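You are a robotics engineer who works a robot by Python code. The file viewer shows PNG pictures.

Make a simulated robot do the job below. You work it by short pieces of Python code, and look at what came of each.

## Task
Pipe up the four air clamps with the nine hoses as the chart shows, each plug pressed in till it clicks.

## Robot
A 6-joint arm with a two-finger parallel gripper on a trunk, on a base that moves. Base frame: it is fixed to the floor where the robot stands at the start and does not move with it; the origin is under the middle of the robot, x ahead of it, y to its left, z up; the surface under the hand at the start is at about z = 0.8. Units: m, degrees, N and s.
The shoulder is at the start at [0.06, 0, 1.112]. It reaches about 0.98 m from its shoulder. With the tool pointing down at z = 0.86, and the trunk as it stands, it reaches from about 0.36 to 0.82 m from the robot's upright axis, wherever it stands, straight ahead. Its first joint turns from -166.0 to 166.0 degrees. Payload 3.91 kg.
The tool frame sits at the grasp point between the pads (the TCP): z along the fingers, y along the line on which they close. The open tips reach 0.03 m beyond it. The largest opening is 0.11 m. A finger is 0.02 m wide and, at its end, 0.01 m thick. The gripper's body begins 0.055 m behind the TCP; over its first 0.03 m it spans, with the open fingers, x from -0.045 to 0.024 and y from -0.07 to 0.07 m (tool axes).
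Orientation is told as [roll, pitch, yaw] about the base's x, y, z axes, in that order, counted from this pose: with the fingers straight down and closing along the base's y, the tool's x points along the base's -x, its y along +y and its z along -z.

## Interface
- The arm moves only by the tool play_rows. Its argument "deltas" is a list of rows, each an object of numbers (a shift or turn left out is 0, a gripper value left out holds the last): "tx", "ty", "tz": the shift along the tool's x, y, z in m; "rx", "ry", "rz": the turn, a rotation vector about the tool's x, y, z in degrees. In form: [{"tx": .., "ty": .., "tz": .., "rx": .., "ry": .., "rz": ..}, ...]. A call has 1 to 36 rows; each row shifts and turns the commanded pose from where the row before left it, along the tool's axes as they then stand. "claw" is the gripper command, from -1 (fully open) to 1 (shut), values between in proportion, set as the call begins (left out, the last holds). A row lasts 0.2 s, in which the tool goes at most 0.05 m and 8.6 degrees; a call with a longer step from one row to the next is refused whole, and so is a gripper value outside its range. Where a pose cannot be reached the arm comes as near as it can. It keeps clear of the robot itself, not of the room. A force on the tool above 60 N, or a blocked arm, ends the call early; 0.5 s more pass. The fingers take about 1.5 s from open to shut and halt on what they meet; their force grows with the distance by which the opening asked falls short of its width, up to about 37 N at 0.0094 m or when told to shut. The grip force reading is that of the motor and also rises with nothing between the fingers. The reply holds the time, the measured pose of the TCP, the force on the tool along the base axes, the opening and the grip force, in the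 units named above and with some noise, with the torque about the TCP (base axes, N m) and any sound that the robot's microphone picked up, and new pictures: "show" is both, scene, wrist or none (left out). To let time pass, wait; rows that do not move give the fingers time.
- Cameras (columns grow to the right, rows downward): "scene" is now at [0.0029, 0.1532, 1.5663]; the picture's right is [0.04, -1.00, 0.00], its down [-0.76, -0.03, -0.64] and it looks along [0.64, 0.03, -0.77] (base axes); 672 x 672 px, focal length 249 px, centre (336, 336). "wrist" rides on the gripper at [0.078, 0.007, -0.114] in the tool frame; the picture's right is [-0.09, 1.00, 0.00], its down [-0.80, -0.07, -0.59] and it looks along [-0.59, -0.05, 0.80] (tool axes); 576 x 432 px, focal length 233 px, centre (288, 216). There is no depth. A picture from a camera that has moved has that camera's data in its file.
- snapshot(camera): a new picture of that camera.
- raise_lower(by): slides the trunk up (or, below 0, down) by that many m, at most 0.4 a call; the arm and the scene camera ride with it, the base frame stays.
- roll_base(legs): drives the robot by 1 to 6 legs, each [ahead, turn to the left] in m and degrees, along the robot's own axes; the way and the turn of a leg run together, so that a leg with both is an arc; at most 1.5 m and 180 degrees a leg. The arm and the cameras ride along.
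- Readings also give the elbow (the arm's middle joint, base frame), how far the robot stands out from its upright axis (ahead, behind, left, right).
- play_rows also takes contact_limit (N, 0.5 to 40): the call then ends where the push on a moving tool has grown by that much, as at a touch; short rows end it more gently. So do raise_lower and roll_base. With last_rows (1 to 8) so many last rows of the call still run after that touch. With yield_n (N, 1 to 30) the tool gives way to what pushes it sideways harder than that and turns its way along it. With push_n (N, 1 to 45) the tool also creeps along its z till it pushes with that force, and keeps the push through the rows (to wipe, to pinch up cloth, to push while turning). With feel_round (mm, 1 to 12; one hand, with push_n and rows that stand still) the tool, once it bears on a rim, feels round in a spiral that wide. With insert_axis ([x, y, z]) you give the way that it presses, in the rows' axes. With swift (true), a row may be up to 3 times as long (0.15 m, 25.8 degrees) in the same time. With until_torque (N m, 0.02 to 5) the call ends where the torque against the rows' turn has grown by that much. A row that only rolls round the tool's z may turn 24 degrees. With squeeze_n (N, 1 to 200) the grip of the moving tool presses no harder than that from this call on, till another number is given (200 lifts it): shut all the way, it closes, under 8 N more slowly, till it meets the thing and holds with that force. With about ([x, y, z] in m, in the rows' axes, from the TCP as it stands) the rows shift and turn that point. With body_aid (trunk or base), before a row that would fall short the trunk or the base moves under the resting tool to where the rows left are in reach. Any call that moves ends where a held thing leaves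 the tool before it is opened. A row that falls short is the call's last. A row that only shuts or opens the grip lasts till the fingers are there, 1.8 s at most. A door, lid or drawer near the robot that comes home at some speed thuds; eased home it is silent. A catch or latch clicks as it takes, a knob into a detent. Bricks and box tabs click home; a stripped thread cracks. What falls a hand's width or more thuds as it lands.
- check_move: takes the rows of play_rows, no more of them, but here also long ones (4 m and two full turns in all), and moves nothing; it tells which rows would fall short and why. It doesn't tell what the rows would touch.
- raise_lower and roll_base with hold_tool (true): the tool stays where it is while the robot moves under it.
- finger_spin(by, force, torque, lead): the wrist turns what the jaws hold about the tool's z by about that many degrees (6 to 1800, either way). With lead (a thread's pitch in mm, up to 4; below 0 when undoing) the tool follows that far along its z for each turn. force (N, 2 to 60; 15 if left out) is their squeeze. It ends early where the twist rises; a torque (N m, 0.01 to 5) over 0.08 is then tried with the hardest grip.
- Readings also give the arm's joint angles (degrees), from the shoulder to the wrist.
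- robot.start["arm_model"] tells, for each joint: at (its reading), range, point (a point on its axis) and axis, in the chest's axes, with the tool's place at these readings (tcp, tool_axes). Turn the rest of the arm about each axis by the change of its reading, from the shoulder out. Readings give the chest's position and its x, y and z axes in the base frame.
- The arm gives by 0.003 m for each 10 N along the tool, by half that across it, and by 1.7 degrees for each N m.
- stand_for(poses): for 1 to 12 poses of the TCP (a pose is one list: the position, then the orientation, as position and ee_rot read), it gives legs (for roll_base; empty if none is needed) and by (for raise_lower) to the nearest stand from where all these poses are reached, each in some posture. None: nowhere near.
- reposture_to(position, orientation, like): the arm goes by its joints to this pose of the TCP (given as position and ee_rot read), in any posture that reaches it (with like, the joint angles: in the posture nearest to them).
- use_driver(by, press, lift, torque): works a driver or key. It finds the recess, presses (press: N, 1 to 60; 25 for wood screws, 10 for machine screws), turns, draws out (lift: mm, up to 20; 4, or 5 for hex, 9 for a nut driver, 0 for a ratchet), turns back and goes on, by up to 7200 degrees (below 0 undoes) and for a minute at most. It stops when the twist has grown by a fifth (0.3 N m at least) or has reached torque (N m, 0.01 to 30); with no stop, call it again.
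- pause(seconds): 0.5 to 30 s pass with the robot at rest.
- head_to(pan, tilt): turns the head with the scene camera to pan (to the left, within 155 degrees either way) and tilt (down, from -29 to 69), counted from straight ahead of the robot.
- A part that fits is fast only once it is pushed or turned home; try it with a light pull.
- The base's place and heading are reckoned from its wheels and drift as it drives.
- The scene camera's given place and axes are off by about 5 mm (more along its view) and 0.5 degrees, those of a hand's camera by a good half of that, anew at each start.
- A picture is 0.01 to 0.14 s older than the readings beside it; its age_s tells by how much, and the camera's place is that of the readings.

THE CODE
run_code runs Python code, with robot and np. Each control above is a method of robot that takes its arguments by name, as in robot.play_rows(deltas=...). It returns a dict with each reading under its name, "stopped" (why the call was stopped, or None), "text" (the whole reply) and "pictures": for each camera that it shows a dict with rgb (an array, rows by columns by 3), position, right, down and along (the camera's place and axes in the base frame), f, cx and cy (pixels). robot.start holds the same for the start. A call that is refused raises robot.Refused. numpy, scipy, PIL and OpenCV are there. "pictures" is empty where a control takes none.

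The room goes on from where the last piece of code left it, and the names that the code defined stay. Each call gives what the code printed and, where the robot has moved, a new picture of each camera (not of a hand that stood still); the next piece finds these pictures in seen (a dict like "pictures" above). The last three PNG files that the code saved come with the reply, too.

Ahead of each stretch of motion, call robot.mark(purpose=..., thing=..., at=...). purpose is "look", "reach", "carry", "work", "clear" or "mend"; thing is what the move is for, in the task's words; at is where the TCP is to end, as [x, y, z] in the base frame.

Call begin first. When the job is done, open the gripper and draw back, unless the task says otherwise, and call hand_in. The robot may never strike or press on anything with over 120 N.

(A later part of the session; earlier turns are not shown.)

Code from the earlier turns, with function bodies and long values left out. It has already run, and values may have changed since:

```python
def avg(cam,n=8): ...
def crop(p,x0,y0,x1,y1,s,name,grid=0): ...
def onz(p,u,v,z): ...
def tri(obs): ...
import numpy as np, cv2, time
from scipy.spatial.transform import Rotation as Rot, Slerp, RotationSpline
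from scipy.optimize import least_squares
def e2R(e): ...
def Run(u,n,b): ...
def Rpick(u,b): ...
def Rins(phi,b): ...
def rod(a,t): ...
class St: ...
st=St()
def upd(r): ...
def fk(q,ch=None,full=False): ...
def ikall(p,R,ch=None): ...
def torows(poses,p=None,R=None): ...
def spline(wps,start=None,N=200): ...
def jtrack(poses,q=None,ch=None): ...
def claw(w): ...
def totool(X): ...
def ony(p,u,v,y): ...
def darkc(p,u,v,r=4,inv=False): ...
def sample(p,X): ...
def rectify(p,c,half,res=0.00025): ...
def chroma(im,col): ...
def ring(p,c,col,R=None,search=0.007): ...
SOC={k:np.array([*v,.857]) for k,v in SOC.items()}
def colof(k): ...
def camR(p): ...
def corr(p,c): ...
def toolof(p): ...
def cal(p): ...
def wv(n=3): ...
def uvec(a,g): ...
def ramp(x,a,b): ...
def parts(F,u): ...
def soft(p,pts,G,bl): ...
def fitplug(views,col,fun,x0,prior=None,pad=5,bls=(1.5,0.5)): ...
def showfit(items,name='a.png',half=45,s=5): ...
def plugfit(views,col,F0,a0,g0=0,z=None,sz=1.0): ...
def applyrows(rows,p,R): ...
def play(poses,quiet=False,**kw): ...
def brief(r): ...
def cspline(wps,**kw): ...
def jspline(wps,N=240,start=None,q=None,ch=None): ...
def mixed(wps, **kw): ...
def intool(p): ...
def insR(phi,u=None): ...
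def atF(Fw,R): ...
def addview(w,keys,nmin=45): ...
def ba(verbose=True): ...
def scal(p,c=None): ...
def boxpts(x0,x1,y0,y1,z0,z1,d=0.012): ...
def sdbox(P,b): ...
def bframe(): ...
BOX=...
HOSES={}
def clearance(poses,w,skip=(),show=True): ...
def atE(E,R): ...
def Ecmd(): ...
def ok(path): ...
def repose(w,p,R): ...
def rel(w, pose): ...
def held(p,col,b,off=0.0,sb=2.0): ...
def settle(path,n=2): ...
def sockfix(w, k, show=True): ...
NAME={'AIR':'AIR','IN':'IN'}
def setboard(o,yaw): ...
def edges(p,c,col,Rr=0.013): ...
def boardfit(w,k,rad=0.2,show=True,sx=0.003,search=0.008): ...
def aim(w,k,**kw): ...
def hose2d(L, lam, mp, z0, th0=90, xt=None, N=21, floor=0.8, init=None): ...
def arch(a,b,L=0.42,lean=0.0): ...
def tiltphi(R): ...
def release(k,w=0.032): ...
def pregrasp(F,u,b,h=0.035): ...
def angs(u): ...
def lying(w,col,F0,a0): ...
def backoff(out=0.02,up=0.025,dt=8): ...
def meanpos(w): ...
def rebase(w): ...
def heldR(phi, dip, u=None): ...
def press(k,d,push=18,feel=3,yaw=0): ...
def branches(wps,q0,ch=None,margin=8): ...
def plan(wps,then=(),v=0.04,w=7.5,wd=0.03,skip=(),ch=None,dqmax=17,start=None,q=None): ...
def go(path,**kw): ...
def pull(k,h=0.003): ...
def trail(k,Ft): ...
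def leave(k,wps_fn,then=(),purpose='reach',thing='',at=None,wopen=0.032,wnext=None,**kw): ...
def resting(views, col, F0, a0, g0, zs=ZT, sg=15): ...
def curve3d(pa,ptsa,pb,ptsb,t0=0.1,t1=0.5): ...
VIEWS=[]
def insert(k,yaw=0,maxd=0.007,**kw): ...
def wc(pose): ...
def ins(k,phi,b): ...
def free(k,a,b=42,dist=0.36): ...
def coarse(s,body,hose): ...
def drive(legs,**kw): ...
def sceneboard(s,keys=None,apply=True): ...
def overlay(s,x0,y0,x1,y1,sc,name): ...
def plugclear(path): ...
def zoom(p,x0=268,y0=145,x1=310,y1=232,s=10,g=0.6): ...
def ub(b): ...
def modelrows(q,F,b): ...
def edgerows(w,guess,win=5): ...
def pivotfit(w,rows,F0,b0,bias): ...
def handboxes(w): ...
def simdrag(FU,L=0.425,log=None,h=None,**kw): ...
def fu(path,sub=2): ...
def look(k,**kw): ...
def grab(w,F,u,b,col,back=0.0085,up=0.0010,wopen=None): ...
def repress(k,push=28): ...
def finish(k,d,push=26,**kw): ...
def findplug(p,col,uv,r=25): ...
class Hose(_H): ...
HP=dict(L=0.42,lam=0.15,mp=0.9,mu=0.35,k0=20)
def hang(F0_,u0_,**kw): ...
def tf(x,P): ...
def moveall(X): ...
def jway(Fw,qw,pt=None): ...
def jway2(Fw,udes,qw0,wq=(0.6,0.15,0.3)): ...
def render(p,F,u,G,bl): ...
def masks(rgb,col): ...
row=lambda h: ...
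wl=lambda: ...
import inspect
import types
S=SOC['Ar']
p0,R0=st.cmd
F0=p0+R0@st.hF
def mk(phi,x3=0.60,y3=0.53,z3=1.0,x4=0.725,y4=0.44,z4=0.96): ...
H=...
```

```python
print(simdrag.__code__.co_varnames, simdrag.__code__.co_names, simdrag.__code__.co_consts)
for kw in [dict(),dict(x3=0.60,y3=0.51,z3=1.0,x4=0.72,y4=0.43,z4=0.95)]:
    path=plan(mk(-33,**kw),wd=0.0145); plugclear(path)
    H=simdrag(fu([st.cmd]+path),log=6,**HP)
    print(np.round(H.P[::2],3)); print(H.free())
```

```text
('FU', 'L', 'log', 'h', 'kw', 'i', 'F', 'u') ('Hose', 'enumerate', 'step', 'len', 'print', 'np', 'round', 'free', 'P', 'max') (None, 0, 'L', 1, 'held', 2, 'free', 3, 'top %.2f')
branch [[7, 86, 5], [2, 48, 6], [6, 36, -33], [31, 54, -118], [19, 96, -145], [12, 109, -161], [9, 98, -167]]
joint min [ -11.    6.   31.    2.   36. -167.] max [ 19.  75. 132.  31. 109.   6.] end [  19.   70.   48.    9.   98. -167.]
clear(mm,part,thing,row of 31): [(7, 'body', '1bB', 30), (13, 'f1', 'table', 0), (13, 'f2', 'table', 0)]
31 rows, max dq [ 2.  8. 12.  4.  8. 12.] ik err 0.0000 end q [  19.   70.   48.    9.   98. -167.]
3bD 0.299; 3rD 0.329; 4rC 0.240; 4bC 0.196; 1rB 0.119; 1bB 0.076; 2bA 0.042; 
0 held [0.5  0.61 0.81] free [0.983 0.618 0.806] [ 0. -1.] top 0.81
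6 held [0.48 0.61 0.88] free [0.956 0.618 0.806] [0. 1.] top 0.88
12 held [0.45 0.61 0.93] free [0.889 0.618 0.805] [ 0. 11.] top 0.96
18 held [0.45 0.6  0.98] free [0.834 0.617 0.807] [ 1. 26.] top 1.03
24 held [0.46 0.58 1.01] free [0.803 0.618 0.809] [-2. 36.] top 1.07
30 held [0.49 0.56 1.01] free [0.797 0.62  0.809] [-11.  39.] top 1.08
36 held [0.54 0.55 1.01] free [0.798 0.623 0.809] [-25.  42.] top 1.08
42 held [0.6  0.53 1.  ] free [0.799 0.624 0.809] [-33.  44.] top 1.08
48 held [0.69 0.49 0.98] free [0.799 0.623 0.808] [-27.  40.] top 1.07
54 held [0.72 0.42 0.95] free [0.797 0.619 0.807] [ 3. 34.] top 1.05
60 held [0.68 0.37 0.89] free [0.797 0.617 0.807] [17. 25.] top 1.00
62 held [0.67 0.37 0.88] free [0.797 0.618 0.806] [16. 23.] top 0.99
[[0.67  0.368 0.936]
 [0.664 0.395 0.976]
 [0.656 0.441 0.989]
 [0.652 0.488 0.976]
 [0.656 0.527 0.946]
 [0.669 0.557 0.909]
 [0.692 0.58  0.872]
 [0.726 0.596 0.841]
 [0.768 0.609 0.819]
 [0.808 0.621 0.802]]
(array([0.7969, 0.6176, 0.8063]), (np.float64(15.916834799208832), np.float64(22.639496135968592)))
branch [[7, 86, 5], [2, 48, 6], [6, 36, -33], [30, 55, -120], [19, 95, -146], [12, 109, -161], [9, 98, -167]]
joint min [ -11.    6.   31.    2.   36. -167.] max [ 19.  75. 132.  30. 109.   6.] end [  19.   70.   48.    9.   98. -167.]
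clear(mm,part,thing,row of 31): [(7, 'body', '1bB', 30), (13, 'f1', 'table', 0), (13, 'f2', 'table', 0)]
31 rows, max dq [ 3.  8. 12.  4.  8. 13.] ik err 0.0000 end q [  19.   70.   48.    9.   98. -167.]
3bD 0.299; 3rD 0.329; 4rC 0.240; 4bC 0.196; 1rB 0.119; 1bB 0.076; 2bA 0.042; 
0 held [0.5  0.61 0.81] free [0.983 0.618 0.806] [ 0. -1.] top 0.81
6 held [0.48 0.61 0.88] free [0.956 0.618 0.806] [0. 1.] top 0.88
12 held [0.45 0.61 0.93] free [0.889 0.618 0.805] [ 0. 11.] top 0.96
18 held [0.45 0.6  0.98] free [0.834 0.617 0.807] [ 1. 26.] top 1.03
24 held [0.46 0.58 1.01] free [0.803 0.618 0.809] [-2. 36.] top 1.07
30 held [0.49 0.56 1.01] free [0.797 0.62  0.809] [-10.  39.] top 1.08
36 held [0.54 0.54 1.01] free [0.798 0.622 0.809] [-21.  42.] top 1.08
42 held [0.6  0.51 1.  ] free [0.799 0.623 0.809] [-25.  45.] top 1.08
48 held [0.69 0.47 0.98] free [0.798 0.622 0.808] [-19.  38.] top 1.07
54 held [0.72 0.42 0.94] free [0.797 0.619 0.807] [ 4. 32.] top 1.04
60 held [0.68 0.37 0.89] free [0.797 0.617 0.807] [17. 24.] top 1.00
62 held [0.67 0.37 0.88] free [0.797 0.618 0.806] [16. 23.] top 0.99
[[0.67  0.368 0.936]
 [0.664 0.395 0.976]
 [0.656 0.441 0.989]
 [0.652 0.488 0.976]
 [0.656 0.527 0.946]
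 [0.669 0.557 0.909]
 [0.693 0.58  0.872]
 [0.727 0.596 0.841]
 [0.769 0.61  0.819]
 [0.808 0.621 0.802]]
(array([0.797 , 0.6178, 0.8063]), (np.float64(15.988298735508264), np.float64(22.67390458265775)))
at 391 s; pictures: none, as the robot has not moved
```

```python
path=plan(mk(-33,x3=0.60,y3=0.52,z3=1.0,x4=0.72,y4=0.435,z4=0.955),wd=0.0145)
robot.mark(purpose='carry',thing='red hose plug to clamp A OPEN',at=[float(a) for a in path[-1][0]])
r=go(settle(path,1))
w,Sv,d=look('Ar',search=0.01); print(Sv,d)
```

```text
branch [[7, 86, 5], [2, 48, 6], [6, 36, -33], [31, 55, -119], [19, 95, -146], [12, 109, -161], [9, 98, -167]]
joint min [ -11.    6.   31.    2.   36. -167.] max [ 19.  75. 132.  31. 109.   6.] end [  19.   70.   48.    9.   98. -167.]
clear(mm,part,thing,row of 31): [(7, 'body', '1bB', 30), (13, 'f1', 'table', 0), (13, 'f2', 'table', 0)]
31 rows, max dq [ 3.  8. 12.  4.  8. 13.] ik err 0.0000 end q [  19.   70.   48.    9.   98. -167.]
t 398.1 p [0.6855, 0.3566, 0.9114] err [-0.5 -0.8 -0. ] [-28.6 -44.9   0. ] F [0.7, -0.1, -0.2] T [-0.02, 0.01, 0.04] w 0.0145 37.1 q [  20   70   49    9   98 -167] | stop: None | {}
rows model [156.1 167.7 201.7 214.9] seen [155.5, 155.5, 201.9, 215.2] all [(155.5, 0.58), (201.9, 1.14), (203.7, 1.04), (215.2, 1.43), (216.8, 1.53)]
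rings {'Ar': 67} shift mm [0.6 1.1 1.8] rot [ 0.5 -2.1 -0. ] bias -0.01 med 0.07 px
 tip to hole mm [ 0.4  0.6 -9. ] axis [ 0.0031 -0.0027 -1.    ]
[0.6706 0.369  0.8588] [ 0.0004  0.0006 -0.009 ]
at 398 s; pictures: scene, wrist, a.png
```

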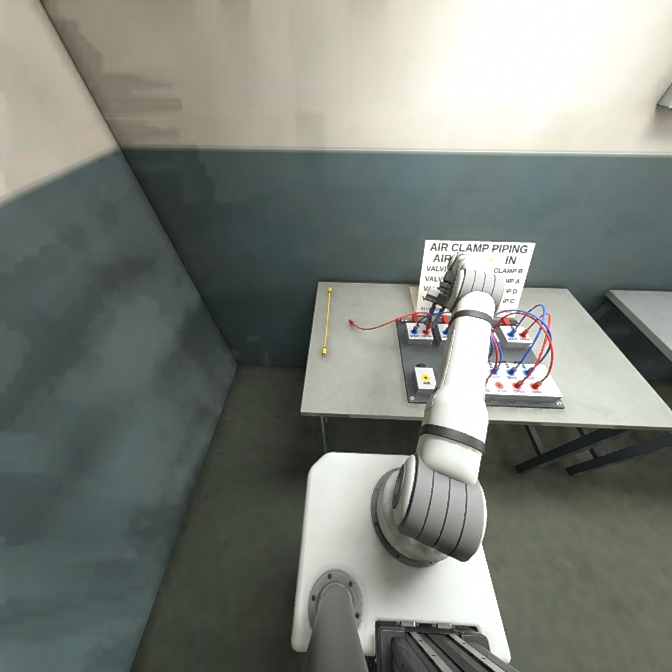

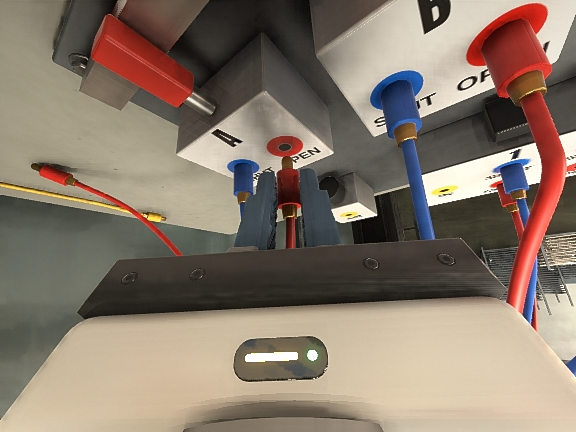

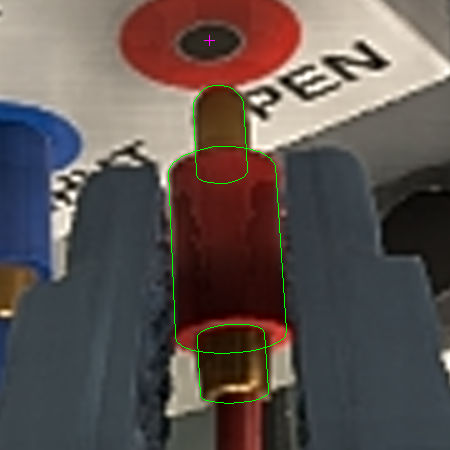

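```python
r=finish('Ar',d)
```

```text
press: t 402.5 heard snap went [0.0004, -0.001, -0.0121] F [-4.2, 0.1, 3.4] q [  19.   75.   42.    9.  103. -167.] | stopped in row 10: it sank and bears again, or is held from two sides; the commanded pose is now the measured one
 turned [-26.9 -41.7   0.5] F over face mm [ 25.8 -18.4  -4.6]
pull: rose -0.1 mm F [-7.65, 4.27, -1.29] None None
at 404 s; pictures: scene, wrist
```

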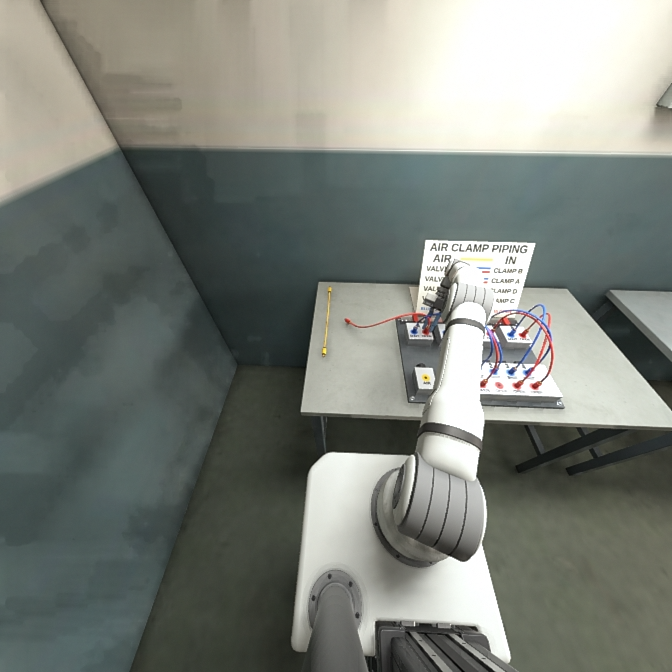

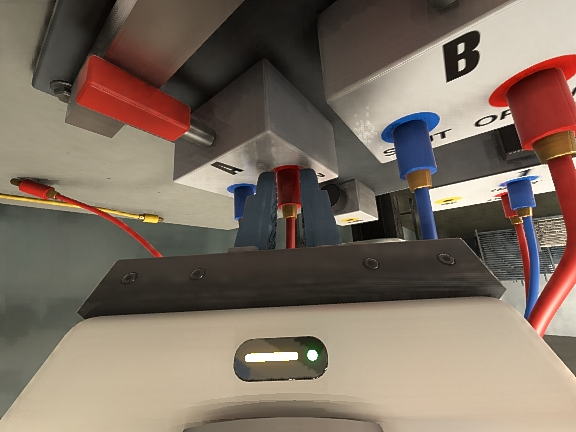

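```python
print(r['text'])
print(st.p, st.R, st.cmd, st.q, sep='\n')
pf,Rf=fk(st.q); print(pf,Rf)
w=wv(); print(w['tp'],w['tR'])
print([k for k in vars(st)] if hasattr(st,'__dict__') else '')
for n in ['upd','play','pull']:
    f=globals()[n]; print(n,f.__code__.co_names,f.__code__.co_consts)
```

```text
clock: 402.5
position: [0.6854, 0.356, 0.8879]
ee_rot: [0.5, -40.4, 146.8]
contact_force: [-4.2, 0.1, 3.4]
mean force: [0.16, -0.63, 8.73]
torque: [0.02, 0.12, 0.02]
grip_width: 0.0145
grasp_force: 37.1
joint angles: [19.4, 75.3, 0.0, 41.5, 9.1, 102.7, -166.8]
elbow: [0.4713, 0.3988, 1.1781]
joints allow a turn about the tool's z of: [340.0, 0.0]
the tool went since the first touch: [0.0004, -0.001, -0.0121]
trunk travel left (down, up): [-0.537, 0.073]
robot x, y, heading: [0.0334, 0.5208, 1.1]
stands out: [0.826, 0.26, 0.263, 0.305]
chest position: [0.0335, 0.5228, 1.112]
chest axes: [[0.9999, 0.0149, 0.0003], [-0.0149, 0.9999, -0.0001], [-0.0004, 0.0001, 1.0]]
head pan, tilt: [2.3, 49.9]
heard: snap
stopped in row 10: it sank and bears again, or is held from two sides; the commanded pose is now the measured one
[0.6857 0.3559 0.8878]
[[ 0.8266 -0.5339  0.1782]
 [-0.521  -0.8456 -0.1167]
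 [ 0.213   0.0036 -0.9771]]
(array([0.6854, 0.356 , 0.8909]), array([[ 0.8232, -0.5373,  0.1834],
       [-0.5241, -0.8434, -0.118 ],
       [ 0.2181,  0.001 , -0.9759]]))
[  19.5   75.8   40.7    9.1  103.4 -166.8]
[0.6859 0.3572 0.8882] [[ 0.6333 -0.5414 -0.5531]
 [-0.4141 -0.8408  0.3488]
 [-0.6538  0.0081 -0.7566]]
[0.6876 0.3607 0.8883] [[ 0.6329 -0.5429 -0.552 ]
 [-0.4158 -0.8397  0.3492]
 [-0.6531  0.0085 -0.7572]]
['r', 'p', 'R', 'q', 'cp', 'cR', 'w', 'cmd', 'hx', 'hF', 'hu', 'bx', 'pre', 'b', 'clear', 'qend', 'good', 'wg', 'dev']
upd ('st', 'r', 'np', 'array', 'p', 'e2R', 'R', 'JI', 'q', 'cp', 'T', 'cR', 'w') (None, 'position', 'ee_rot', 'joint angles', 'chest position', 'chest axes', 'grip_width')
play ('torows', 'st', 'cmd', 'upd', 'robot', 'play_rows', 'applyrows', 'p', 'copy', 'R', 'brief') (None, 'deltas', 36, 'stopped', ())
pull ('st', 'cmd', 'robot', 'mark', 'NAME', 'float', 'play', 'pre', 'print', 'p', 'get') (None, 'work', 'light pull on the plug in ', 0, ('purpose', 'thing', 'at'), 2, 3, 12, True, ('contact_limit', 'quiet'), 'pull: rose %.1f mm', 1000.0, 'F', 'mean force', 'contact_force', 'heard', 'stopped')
at 404 s; pictures: none, as the robot has not moved
```

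```python
import dis
def gl(code):
    s={i.argval for i in dis.get_instructions(code) if i.opname in('LOAD_GLOBAL',)}
    for c in code.co_consts:
        if isinstance(c,types.CodeType): s|=gl(c)
    return s
mine={'S','p0','R0','F0','H','mk','path','log','up','kw','phi','pe','f','n','a','v','pf','Rf','Ps','F','u','w','d','Sv','r'}
for nm,fn in list(globals().items()):
    if isinstance(fn,types.FunctionType) and fn.__globals__ is globals():
        x=gl(fn.__code__)&mine
        if x: print(nm,x)
R0=np.diag([-1.,1.,-1.])
print(e2R([0.5,-40.4,146.8]))
print(st.r['text']); print(st.pre)
```

```text
e2R {'R0'}
R2e {'R0'}
mk {'p0', 'R0', 'S'}
row {'up'}
[[ 0.6372 -0.5428 -0.5471]
 [-0.417  -0.8398  0.3476]
 [-0.6481  0.0066 -0.7615]]
clock: 403.6
position: [0.6857, 0.3559, 0.8878]
ee_rot: [0.7, -40.7, 146.9]
contact_force: [-7.4, 4.8, -1.3]
mean force: [-7.65, 4.27, -1.29]
torque: [0.09, 0.21, 0.0]
grip_width: 0.0145
grasp_force: 36.8
joint angles: [19.5, 75.8, 0.0, 40.7, 9.1, 103.4, -166.8]
elbow: [0.4667, 0.3954, 1.1749]
joints allow a turn about the tool's z of: [340.0, 0.0]
trunk travel left (down, up): [-0.537, 0.073]
robot x, y, heading: [0.0335, 0.5208, 1.1]
stands out: [0.827, 0.26, 0.263, 0.306]
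chest position: [0.0335, 0.523, 1.1124]
chest axes: [[0.9999, 0.0149, 0.0004], [-0.0149, 0.9999, -0.0003], [-0.0004, 0.0003, 1.0]]
head pan, tilt: [2.3, 49.9]
(array([0.6854, 0.356 , 0.8879]), array([[ 0.8232, -0.5373,  0.1834],
       [-0.5241, -0.8434, -0.118 ],
       [ 0.2181,  0.001 , -0.9759]]))
at 404 s; pictures: none, as the robot has not moved
```

```python
Rw=st.pre[1].copy(); Rt=e2R([0.5,-40.4,146.8]); ppre=st.pre[0].copy()
upd(st.r)
st.cmd=(ppre+Rt@(Rw.T@np.array([0,0,0.003])),Rt); st.pre=(ppre,Rt); print(st.cmd[0], st.p, Rot.from_matrix(st.R@Rt.T).as_rotvec(degrees=True))
robot.mark(purpose='work',thing='light pull on the plug in '+NAME['Ar'],at=[float(x) for x in ppre+[0,0,0.003]])
tgt=(ppre+[0,0,0.003],Rt)
r=play([tgt]*3,contact_limit=12)
print('rose',(st.p-ppre)*1e3, r.get('mean force'), r.get('heard'))
```

```text
[0.6874 0.3547 0.8897] [0.6857 0.3559 0.8878] [0.0368 0.3343 0.23  ]
t 404.4 p [0.6854, 0.356, 0.888] err [ 0.   0.  -2.9] [ 0.  -0.1 -0.1] F [-4.1, 3.4, -3.3] T [0.0, 0.04, -0.01] w 0.0145 36.6 q [  20   75   42    9  102 -167] | stop: None | {'mean force': [-3.54, 2.37, -3.1]}
rose [0.  0.  0.1] [-3.54, 2.37, -3.1] None
at 404 s; pictures: scene, wrist
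```

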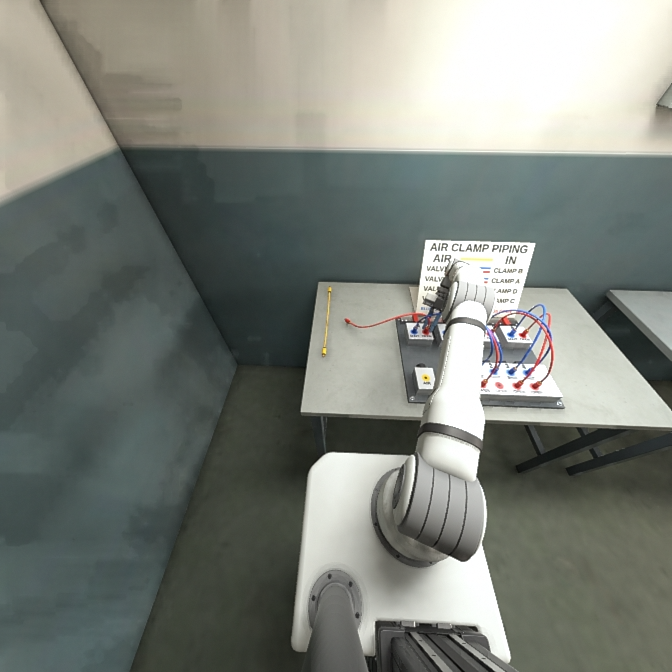

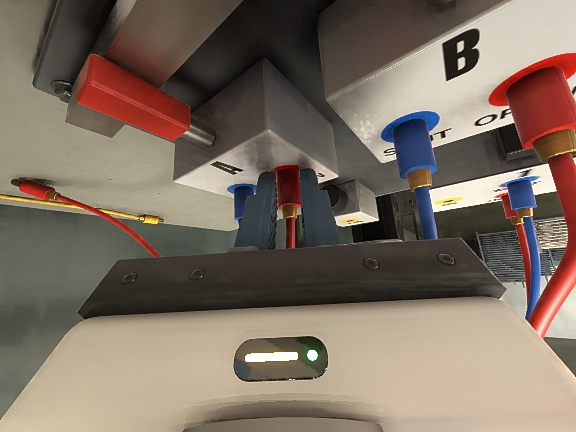

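```python
w=wv(4); sc=scal(avg('scene',4))
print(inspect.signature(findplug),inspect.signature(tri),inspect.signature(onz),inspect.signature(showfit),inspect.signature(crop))
print(onz(sc,348,321,0.812) if True else '', onz(w,27,186,0.808), onz(w,48,193,0.816))
```

```text
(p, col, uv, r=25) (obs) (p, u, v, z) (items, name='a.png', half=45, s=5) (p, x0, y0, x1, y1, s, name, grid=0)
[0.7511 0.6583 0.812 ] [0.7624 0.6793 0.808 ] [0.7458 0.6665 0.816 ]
at 404 s; pictures: none, as the robot has not moved
```

```python
BODYONLY=True
Fg,ug=resting([w,sc],'r',np.array([0.755,0.672,0.81]),40,15,sg=15)
BODYONLY=False
showfit([(w,Fg,ug,[]),(sc,Fg,ug,[])],half=34,s=7)
```

```text
resting plug F [0.7648 0.6806 0.807 ] az 25.8 dip 20.0 err 0.109
at 404 s; pictures: a.png
```

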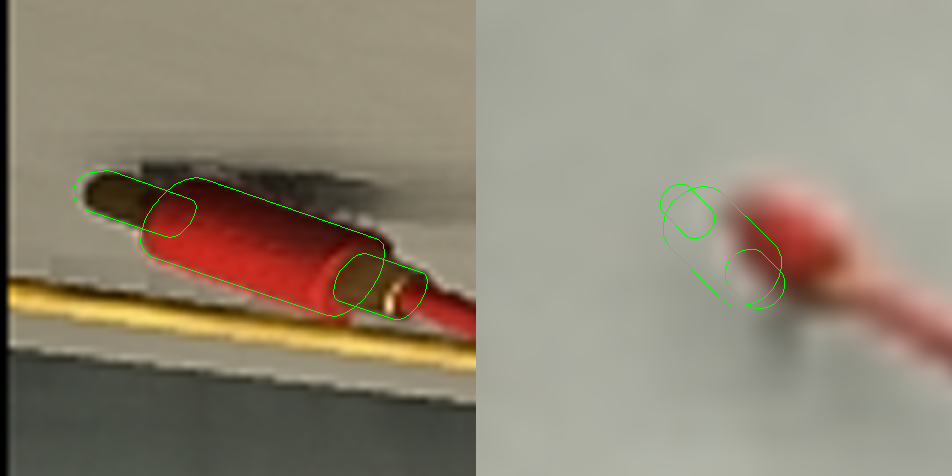

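```python
Fg=np.array([0.758,0.668,0.807]); ug=uvec(30,20); B=42
HOSES['Ar_']=trail('Ar',Fg); print(np.round(HOSES['Ar_'][::4],3))
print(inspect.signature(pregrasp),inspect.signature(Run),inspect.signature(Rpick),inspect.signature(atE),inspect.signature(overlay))
pg=pregrasp(Fg,ug,B,0.03); print(pg[0],tiltphi(pg[1]),ikall(*pg))
def wl():
    return [backoff(0.015,0.03,6), atE([0.715,0.345,0.965],Rins(-35,22)), atE([0.735,0.40,1.035],Rins(-50,12)), atE([0.745,0.52,1.03],Rins(275,14)), atE([0.755,0.64,0.93],Rins(228,24))]
path=plan(wl(),[pg],wd=0.028)
```

```text
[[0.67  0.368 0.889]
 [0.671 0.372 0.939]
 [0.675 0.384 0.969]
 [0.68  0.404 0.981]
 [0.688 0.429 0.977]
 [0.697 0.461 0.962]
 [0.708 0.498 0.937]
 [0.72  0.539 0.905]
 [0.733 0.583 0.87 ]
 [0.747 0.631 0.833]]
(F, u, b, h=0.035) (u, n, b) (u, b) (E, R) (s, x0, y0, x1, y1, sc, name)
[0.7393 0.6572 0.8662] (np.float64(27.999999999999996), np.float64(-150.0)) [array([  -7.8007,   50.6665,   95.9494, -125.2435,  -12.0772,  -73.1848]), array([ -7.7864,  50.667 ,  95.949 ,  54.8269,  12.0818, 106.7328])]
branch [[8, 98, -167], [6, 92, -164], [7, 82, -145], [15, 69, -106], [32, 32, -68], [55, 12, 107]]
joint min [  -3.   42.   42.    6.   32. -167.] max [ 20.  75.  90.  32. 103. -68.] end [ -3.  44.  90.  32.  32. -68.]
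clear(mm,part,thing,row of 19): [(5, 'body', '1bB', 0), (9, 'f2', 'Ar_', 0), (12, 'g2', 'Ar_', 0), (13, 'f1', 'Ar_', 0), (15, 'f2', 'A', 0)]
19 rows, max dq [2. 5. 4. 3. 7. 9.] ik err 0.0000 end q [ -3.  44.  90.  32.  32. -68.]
at 404 s; pictures: none, as the robot has not moved
```

```python
am=robot.start['arm_model']
print([ (j.get('range')) for j in (am['joints'] if isinstance(am,dict) and 'joints' in am else am)])
for ph in (150,165,181,195,210):
    pe=atF(SOC['2r']+[0,0,0.0],Rins(ph,42)) ; print(ph,np.round(ikall(*ins('2r',ph,42))),end=' '); clearance([ins('2r',ph,42)],0.028)
for a_ in (10,20,30,45):
    for dp in (15,22):
        print(a_,dp,np.round(ikall(*pregrasp(Fg,uvec(a_,dp),42,0.03))).tolist(),np.round(ikall(*pregrasp(Fg,uvec(a_,dp),42,0.0))).tolist())
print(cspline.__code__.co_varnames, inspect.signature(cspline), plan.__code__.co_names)
```

```text
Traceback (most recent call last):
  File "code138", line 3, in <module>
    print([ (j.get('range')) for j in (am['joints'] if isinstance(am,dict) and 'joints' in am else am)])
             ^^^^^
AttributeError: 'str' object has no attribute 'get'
at 404 s; pictures: none, as the robot has not moved
```

```python
print(am)
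for ph in (150,165,181,195,210):
    print(ph,np.round(ikall(*ins('2r',ph,42))).tolist(),end=' '); clearance([ins('2r',ph,42)],0.028)
for a_ in (10,20,30,45):
    for dp in (15,22):
        print(a_,dp,np.round(ikall(*pregrasp(Fg,uvec(a_,dp),42,0.03))).tolist(),np.round(ikall(*pregrasp(Fg,uvec(a_,dp),42,0.0))).tolist())
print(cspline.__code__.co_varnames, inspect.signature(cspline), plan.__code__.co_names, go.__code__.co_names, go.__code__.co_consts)
```

```text
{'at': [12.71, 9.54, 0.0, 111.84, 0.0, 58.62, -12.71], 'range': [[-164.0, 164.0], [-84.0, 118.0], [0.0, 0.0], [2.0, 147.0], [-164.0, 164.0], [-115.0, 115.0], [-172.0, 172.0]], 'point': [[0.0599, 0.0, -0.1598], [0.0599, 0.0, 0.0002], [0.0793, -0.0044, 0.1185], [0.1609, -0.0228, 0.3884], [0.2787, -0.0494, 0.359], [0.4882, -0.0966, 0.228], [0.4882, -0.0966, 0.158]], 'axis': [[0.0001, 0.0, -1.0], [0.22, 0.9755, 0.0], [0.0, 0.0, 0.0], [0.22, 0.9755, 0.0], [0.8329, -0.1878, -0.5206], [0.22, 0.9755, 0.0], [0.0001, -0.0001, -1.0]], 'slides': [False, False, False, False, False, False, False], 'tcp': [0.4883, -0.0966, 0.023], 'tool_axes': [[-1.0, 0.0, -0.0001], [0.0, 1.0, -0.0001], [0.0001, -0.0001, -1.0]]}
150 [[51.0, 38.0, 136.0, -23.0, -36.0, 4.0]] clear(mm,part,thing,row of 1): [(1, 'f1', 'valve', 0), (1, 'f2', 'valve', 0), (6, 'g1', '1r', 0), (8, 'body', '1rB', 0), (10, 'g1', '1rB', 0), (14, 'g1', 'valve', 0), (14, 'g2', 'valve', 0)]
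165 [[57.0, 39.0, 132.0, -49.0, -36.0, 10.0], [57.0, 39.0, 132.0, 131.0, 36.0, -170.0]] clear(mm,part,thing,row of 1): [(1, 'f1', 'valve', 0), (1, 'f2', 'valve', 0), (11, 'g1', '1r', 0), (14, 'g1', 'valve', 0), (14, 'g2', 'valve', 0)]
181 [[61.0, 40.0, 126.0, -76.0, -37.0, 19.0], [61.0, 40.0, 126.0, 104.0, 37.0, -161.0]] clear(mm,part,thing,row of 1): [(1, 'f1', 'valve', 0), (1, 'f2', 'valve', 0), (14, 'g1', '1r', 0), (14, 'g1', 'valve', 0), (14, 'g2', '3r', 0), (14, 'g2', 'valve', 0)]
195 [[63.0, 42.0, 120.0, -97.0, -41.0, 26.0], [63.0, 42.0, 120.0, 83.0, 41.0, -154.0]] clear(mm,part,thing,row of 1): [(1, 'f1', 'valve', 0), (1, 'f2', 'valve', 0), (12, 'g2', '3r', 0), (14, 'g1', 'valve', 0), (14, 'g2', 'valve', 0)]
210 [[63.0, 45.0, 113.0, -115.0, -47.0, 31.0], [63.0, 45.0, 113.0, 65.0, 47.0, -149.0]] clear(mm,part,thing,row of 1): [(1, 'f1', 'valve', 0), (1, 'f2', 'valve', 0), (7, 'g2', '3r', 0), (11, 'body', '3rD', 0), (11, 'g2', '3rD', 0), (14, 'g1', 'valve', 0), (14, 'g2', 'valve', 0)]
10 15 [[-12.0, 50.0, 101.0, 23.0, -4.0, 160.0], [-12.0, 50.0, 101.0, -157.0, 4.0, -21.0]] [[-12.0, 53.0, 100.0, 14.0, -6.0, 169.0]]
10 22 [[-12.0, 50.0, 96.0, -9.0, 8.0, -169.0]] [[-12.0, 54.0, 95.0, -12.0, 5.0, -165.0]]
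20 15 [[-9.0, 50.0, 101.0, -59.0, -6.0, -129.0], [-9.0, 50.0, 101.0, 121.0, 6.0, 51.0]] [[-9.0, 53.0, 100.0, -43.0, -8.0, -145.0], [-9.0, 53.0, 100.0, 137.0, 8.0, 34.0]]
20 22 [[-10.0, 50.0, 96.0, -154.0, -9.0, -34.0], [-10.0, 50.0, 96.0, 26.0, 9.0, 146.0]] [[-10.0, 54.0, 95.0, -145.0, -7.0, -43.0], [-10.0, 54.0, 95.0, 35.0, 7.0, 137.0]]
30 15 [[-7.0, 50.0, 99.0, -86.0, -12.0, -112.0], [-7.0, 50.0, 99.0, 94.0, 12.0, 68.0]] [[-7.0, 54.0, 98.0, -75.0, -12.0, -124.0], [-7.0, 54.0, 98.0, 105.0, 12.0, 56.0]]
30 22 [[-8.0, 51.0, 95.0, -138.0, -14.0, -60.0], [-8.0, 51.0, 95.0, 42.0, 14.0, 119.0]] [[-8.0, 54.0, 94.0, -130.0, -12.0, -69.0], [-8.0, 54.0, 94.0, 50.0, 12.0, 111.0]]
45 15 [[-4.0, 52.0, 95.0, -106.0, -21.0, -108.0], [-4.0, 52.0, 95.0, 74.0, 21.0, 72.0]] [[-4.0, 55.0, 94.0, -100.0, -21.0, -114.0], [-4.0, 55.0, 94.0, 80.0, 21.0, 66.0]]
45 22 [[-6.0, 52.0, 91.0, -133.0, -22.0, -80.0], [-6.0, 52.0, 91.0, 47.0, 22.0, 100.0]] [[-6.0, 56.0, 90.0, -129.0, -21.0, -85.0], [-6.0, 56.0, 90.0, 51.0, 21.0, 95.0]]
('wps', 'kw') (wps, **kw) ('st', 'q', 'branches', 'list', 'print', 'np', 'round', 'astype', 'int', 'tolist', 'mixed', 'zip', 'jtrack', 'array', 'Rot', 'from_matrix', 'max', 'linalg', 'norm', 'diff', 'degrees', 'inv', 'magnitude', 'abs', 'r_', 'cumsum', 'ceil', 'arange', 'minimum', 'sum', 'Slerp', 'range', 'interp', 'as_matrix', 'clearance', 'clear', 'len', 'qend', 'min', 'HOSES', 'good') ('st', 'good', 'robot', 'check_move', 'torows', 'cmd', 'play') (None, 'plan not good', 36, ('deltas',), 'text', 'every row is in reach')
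at 404 s; pictures: none, as the robot has not moved
```

```python
from scipy.interpolate import PchipInterpolator
EPT=np.array([0,0,0.03])
def qat(Fw,qw,pt=EPT):
    def res(x): p,R=fk(np.r_[x,qw]); return p+R@pt-np.array(Fw)
    return np.r_[least_squares(res,st.q[:3]).x,qw]
def qpose(pose,qnear):
    def res(x): p,R=fk(x); return np.r_[(p-pose[0])*1e3,Rot.from_matrix(R@pose[1].T).as_rotvec(degrees=True)*3,(x-qnear)*1e-4]
    return least_squares(res,np.array(qnear,float)).x
def jpath(Q,v=0.04,w=7.5,dq=15,ease=2.0):
    Q=np.array(Q,float); PR=[fk(q) for q in Q]
    seg=[max(np.linalg.norm(b[0]-a[0])/v,np.degrees(Rot.from_matrix(b[1]@a[1].T).magnitude())/w,np.abs(qb-qa).max()/dq) for a,b,qa,qb in zip(PR,PR[1:],Q,Q[1:])]
    sp=PchipInterpolator(np.r_[0,np.cumsum(seg)],Q); ss=np.linspace(0,sum(seg),400); QQ=sp(ss); PP=[fk(q) for q in QQ]
    c=np.r_[0,np.cumsum([max(np.linalg.norm(b[0]-a[0])/v,np.degrees(Rot.from_matrix(b[1]@a[1].T).magnitude())/w,np.abs(qb-qa).max()/dq) for a,b,qa,qb in zip(PP,PP[1:],QQ,QQ[1:])])]
    n=int(np.ceil(c[-1]+ease)); 
    while True:
        k=np.arange(n)+0.5; wt=np.minimum(1,np.minimum(k,n-k)/ease*0.85+0.15)
        if c[-1]/wt.sum()<=1.0: break
        n+=1
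    t=np.cumsum(wt)/wt.sum()*c[-1]; Qs=sp(np.interp(t,c,ss)); return Qs,[fk(q) for q in Qs]
pg=pregrasp(Fg,ug,B,0.03)
def mkleave(start):
    q0=qpose(start,st.q); q1=qpose(backoff(0.015,0.03,6),q0)
    Q=[q0,q1,qat([0.712,0.345,0.965],[6,88,-165]),qat([0.735,0.40,1.03],[-5,60,-160]),qat([0.75,0.50,1.025],[-45,25,-135]),qat([0.755,0.605,0.945],[-95,1,-98]),qpose(pg,[-8,51,96,-125,-12,-73])]
    return Q
Q=mkleave(st.pre); print(np.round(Q))
Qs,path=jpath(Q); print(len(path)); clearance(path,0.028)
for q,pz in zip(Qs,path): print(np.round(q),np.round(pz[0],3),np.round(tiltphi(pz[1])))
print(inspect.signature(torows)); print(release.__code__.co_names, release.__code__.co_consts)
```

```text
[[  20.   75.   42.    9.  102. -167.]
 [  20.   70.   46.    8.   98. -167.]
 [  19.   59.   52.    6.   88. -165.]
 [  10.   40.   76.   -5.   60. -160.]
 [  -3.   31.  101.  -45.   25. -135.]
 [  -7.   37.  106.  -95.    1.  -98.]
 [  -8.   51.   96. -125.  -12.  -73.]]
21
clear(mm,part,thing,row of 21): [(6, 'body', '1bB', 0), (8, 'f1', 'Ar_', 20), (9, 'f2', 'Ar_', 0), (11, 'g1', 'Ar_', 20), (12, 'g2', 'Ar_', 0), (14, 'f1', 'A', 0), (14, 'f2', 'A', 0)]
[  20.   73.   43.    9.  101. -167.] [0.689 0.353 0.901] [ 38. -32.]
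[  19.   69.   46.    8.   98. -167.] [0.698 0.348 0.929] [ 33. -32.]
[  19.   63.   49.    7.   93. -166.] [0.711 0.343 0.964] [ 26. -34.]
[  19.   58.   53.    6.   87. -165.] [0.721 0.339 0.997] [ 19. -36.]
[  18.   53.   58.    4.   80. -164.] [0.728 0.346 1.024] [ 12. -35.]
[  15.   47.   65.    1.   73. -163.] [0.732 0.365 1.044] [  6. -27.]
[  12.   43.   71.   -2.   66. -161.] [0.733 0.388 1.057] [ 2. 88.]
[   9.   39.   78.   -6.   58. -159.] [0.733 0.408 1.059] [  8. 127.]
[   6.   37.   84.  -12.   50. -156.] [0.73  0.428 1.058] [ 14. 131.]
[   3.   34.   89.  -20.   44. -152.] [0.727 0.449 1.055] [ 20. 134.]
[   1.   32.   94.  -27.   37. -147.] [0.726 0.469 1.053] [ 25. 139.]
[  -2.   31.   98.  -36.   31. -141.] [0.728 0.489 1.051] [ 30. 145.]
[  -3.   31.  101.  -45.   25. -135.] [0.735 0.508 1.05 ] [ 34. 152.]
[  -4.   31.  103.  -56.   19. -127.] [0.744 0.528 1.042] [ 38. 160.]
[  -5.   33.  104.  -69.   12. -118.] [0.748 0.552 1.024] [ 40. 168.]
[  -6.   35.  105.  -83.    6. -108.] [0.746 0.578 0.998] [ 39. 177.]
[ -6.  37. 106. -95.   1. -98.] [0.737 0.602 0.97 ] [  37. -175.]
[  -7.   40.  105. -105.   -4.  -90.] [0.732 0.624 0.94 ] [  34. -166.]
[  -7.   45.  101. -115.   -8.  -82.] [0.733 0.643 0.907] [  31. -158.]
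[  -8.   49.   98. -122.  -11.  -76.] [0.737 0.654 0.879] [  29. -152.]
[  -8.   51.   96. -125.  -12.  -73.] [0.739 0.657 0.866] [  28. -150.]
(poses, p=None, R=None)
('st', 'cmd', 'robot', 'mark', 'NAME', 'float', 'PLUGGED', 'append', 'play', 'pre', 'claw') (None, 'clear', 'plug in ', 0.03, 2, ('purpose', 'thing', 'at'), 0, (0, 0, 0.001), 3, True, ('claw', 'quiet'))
at 404 s; pictures: none, as the robot has not moved
```

```python
def jgo(path,**kw):
    assert len(path)<=36
    cm=robot.check_move(deltas=torows(path,*st.cmd))
    if 'every row is in reach' not in cm['text']: print(cm['text']); return None
    return play(path,**kw)
cm=robot.check_move(deltas=torows(path,*st.cmd)); print(cm['text'])
if 'every row is in reach' in cm['text']:
    release('Ar',0.028)
    Qs,path=jpath(mkleave(st.cmd))
    robot.mark(purpose='reach',thing='free plug of the red hose from clamp A',at=[float(x) for x in path[-1][0]])
    r=jgo(path)
    w=wv(); F,u=resting([w],'r',Fg,30,20,sg=15); showfit([(w,F,u,[])],half=45,s=6)
```

```text
every row is in reach
t 410.0 p [0.7408, 0.6565, 0.8641] err [ 1.5 -0.7 -2.1] [-0.1 -0.3  0.2] F [-0.5, 0.4, -0.5] T [0.01, 0.02, -0.03] w 0.0285 0.0 q [  -8   51   96 -124  -12  -74] | stop: None | {}
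resting plug F [0.7603 0.672  0.8071] az 32.2 dip 19.1 err 0.089
at 410 s; pictures: scene, wrist, a.png
```

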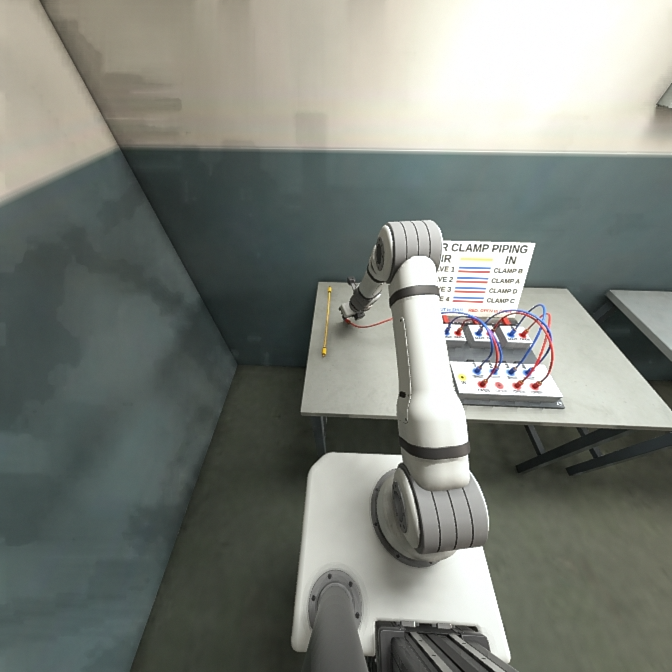

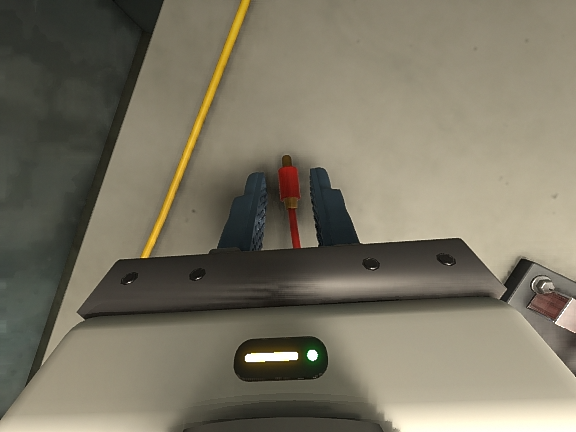

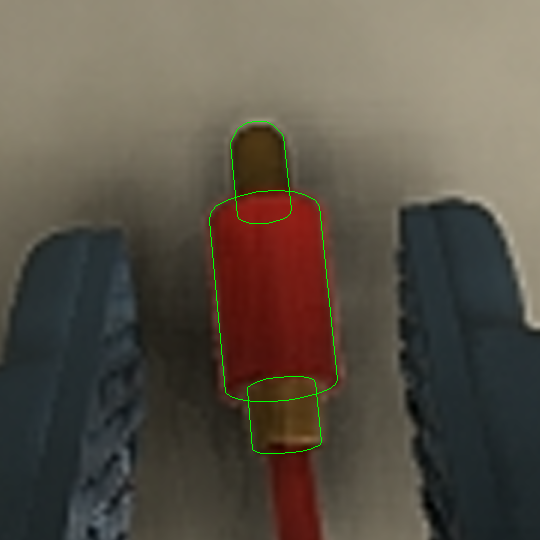

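```python
w=grab(w,F,u,B,'r',back=0.009,up=-0.0005)
print(st.hF,st.hu,st.q)
```

```text
down: F [0.2, -0.1, -0.3] None E z 0.8104 of 0.8096
t 413.1 p [0.7444, 0.6582, 0.8363] err [ 2.2 -0.1  0.5] [ 0.  -0.2  0.1] F [-0.1, 1.2, 0.1] T [0.03, 0.0, 0.02] w 0.0148 37.2 q [  -8   54   94 -109  -12  -92] | stop: None | {'mean force': [-0.28, 0.48, 0.06]}
held: ahead of tips 8.9 mm, x [ 0.9 -0.   0.2  0. ] F [0.0063 0.0002 0.0363] err 0.111
rows [153.3 166.4 201.9 215. ] [(153.7, 0.81), (166.2, 0.32), (167.5, 0.47), (201.5, 0.41), (203.4, 0.35), (211.5, 0.31), (214.7, 0.34), (216.5, 0.84)]
[0.0063 0.0002 0.0363] [0.6692 0.     0.7431] [  -7.5   54.5   94.5 -109.1  -11.9  -91.7]
at 413 s; pictures: scene, wrist, a.png
```

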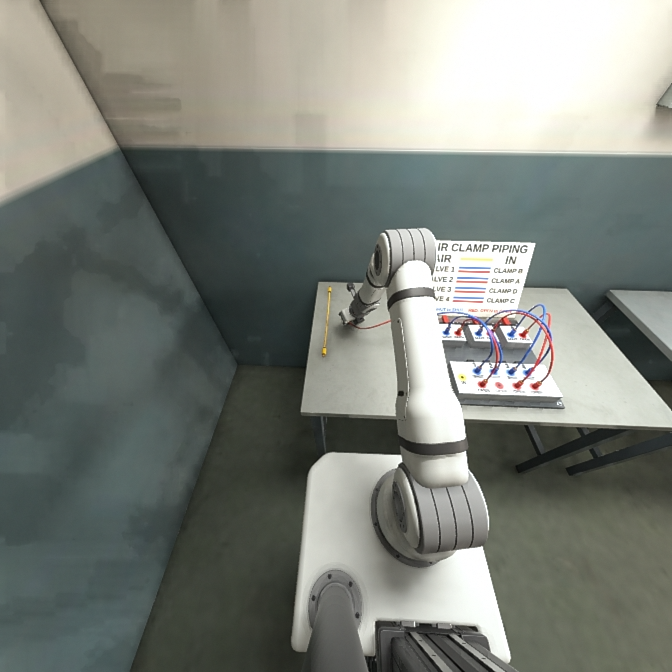

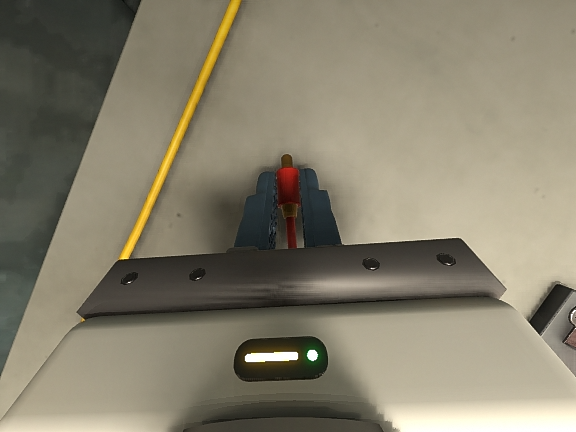

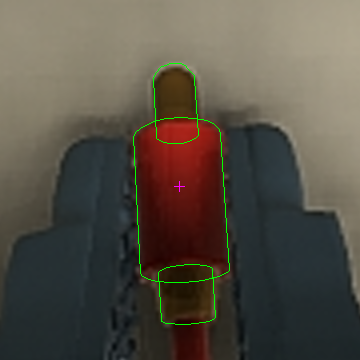

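```python
HOSES.pop('Ar_',None)
S=SOC['2r']; pc,Rc=st.cmd; Fc=pc+Rc@st.hF
wps=[(pc+[-0.004,-0.003,0.04],Rc), atF([0.715,0.625,0.96],heldR(65,18)), atF([0.615,0.55,1.04],heldR(112,18)), atF([0.51,0.42,1.07],heldR(155,25)), atF([0.452,0.28,1.05],heldR(182,42)), atF([0.436,0.19,0.99],heldR(187,68)), atF([0.449,0.172,0.925],heldR(181,88)), atF(S+[-0.003,-0.001,.022],insR(181))]
for x in wps: print(np.round(ikall(*x)).tolist(), np.round(tiltphi(x[1])))
path=plan(wps,wd=0.0148); plugclear(path)
```

```text
[[-7.0, 50.0, 96.0, -122.0, -13.0, -79.0], [-7.0, 50.0, 96.0, 58.0, 13.0, 101.0]] [  29. -148.]
[[2.0, 39.0, 96.0, -136.0, -41.0, -99.0], [2.0, 39.0, 96.0, 44.0, 41.0, 81.0]] [  30. -115.]
[[10.0, 33.0, 92.0, -153.0, -74.0, -133.0], [10.0, 33.0, 92.0, 27.0, 74.0, 47.0]] [ 30. -68.]
[[17.0, 24.0, 99.0, 4.0, 79.0, 8.0]] [ 23. -25.]
[[33.0, 16.0, 112.0, -4.0, 57.0, -32.0]] [6. 2.]
[[53.0, 19.0, 121.0, -148.0, -34.0, 95.0], [53.0, 19.0, 121.0, 32.0, 34.0, -85.0]] [  20. -173.]
[[61.0, 30.0, 127.0, -91.0, -34.0, 37.0], [61.0, 30.0, 127.0, 89.0, 34.0, -143.0]] [  40. -179.]
[[61.0, 37.0, 127.0, -80.0, -37.0, 24.0], [61.0, 37.0, 127.0, 100.0, 37.0, -156.0]] [  42. -179.]
branch [[-122, -13, -79], [44, 41, 81], [27, 74, 47], [4, 79, 8], [-4, 57, -32], [32, 34, -85], [89, 34, -143], [100, 37, -156]]
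joint min [ -11.   15.   91. -122.  -13. -156.] max [ 61.  54. 128. 100.  79.  81.] end [  61.   37.  127.  100.   37. -156.]
clear(mm,part,thing,row of 73): [(14, 'f1', 'table', 0), (14, 'f2', 'table', 0)]
73 rows, max dq [ 6.  4.  4. 17.  9. 17.] ik err 0.0000 end q [  61.   37.  127.  100.   37. -156.]
3bD 0.076; 3rD 0.054; 4rC 0.108; 4bC 0.121; 1rB 0.055; 1bB 0.077; 2bA 0.053;
at 413 s; pictures: none, as the robot has not moved
```

```python
print(BOX if not isinstance(BOX,dict) else {k:np.round(v,3).tolist() for k,v in BOX.items()})
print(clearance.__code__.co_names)
for n_,Hh in HOSES.items(): print(n_,np.round(Hh[np.argmax(Hh[:,2])],3))
wps=[(pc+[-0.002,-0.003,0.04],Rc), atF([0.79,0.61,0.98],heldR(32,12)), atF([0.82,0.50,1.10],heldR(15,5)), atF([0.81,0.35,1.15],heldR(-15,3)), atF([0.72,0.23,1.15],heldR(-65,8)), atF([0.58,0.185,1.12],heldR(-115,22)), atF([0.47,0.175,1.06],heldR(-150,45)), atF([0.442,0.172,0.99],heldR(-172,70)), atF([0.449,0.172,0.925],heldR(181,88)), atF(S+[-0.003,-0.001,.022],insR(181))]
for x in wps: print(np.round(ikall(*x)).tolist(), np.round(tiltphi(x[1])))
```

```text
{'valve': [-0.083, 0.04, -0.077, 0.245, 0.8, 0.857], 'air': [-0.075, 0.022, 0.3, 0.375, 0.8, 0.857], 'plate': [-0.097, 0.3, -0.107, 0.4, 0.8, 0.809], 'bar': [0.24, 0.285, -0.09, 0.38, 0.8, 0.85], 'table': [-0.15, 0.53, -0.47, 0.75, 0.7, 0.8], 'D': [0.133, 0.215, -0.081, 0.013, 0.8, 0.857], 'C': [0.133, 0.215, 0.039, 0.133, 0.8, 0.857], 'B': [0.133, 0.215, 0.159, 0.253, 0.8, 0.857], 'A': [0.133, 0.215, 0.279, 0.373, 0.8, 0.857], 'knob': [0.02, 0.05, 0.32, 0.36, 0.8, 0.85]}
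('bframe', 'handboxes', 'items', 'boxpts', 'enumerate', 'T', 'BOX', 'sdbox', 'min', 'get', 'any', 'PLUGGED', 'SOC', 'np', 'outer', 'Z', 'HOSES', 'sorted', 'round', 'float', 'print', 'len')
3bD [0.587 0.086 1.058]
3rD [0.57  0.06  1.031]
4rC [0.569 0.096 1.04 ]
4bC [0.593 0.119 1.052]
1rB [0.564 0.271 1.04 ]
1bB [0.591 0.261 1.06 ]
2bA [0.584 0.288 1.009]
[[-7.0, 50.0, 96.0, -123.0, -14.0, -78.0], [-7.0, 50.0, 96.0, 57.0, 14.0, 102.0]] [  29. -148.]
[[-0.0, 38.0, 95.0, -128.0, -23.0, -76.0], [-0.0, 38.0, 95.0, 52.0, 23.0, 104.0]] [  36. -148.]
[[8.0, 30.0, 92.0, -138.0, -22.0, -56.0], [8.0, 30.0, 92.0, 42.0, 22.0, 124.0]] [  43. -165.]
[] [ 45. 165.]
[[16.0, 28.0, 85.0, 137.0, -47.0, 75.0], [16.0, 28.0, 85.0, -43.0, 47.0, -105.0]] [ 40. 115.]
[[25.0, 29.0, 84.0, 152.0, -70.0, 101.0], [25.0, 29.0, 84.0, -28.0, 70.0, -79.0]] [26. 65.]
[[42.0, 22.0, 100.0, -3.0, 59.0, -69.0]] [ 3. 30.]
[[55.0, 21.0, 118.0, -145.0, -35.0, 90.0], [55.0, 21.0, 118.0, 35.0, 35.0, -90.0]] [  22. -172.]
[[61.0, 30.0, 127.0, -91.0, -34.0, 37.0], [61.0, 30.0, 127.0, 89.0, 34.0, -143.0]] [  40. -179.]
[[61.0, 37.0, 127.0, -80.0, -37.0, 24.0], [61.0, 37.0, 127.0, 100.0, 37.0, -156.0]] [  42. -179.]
at 413 s; pictures: none, as the robot has not moved
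```

```python
sc=scal(avg('scene',3))
crop(sc,400,225,570,420,5,'a.png',grid=10)
print(onz(sc,525,318,0.8),onz(sc,470,317,0.8))
for nm in ['CHART','chart','CH']:
    if nm in globals(): print(nm,globals()[nm])
print(len(VIEWS),[v_[0] for v_ in VIEWS])
```

```text
[ 0.8211 -0.1016  0.8   ] [0.8145 0.1332 0.8   ]
11 ['Dr', '4r', 'Cb', '4b', 'Br', '1r', 'Bb', '1b', 'Ab', '2b', 'Ar']
at 413 s; pictures: a.png
```

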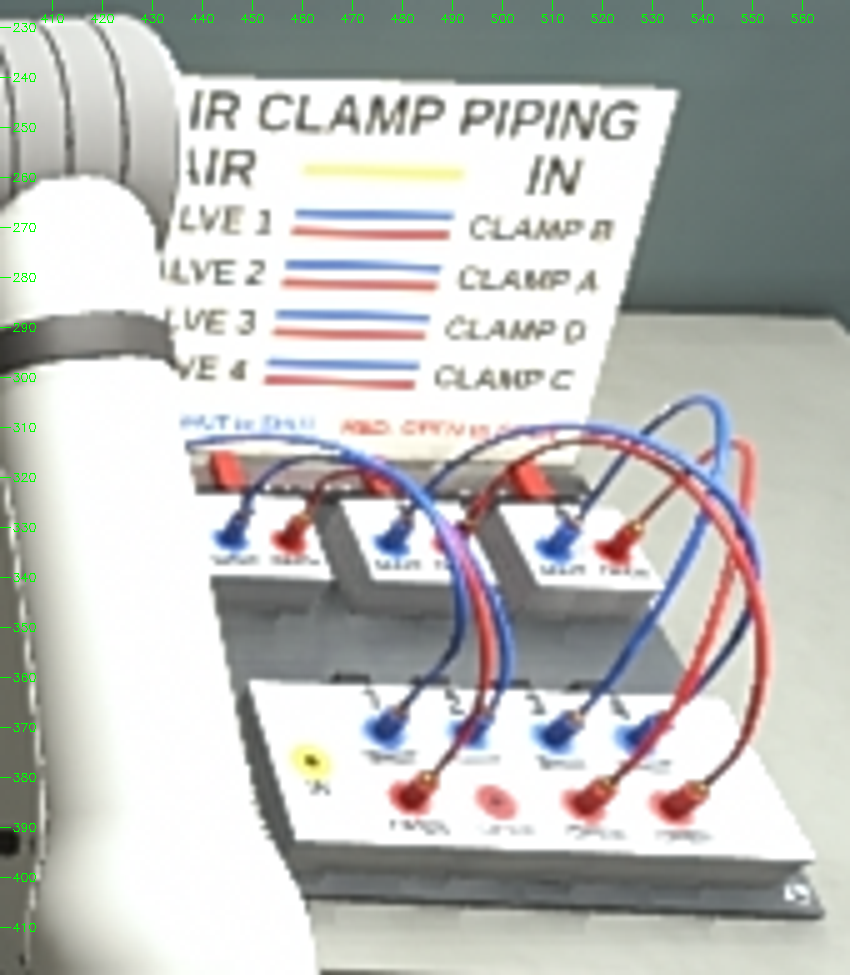

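```python
s0=robot.start['pictures']['scene']; print(s0['position'],sc['position'])
crop(s0,230,215,410,345,5,'a.png',grid=10)
```

```text
[0.0029 0.1532 1.5663] [0.0335 0.6754 1.5685]
at 413 s; pictures: a.png
```

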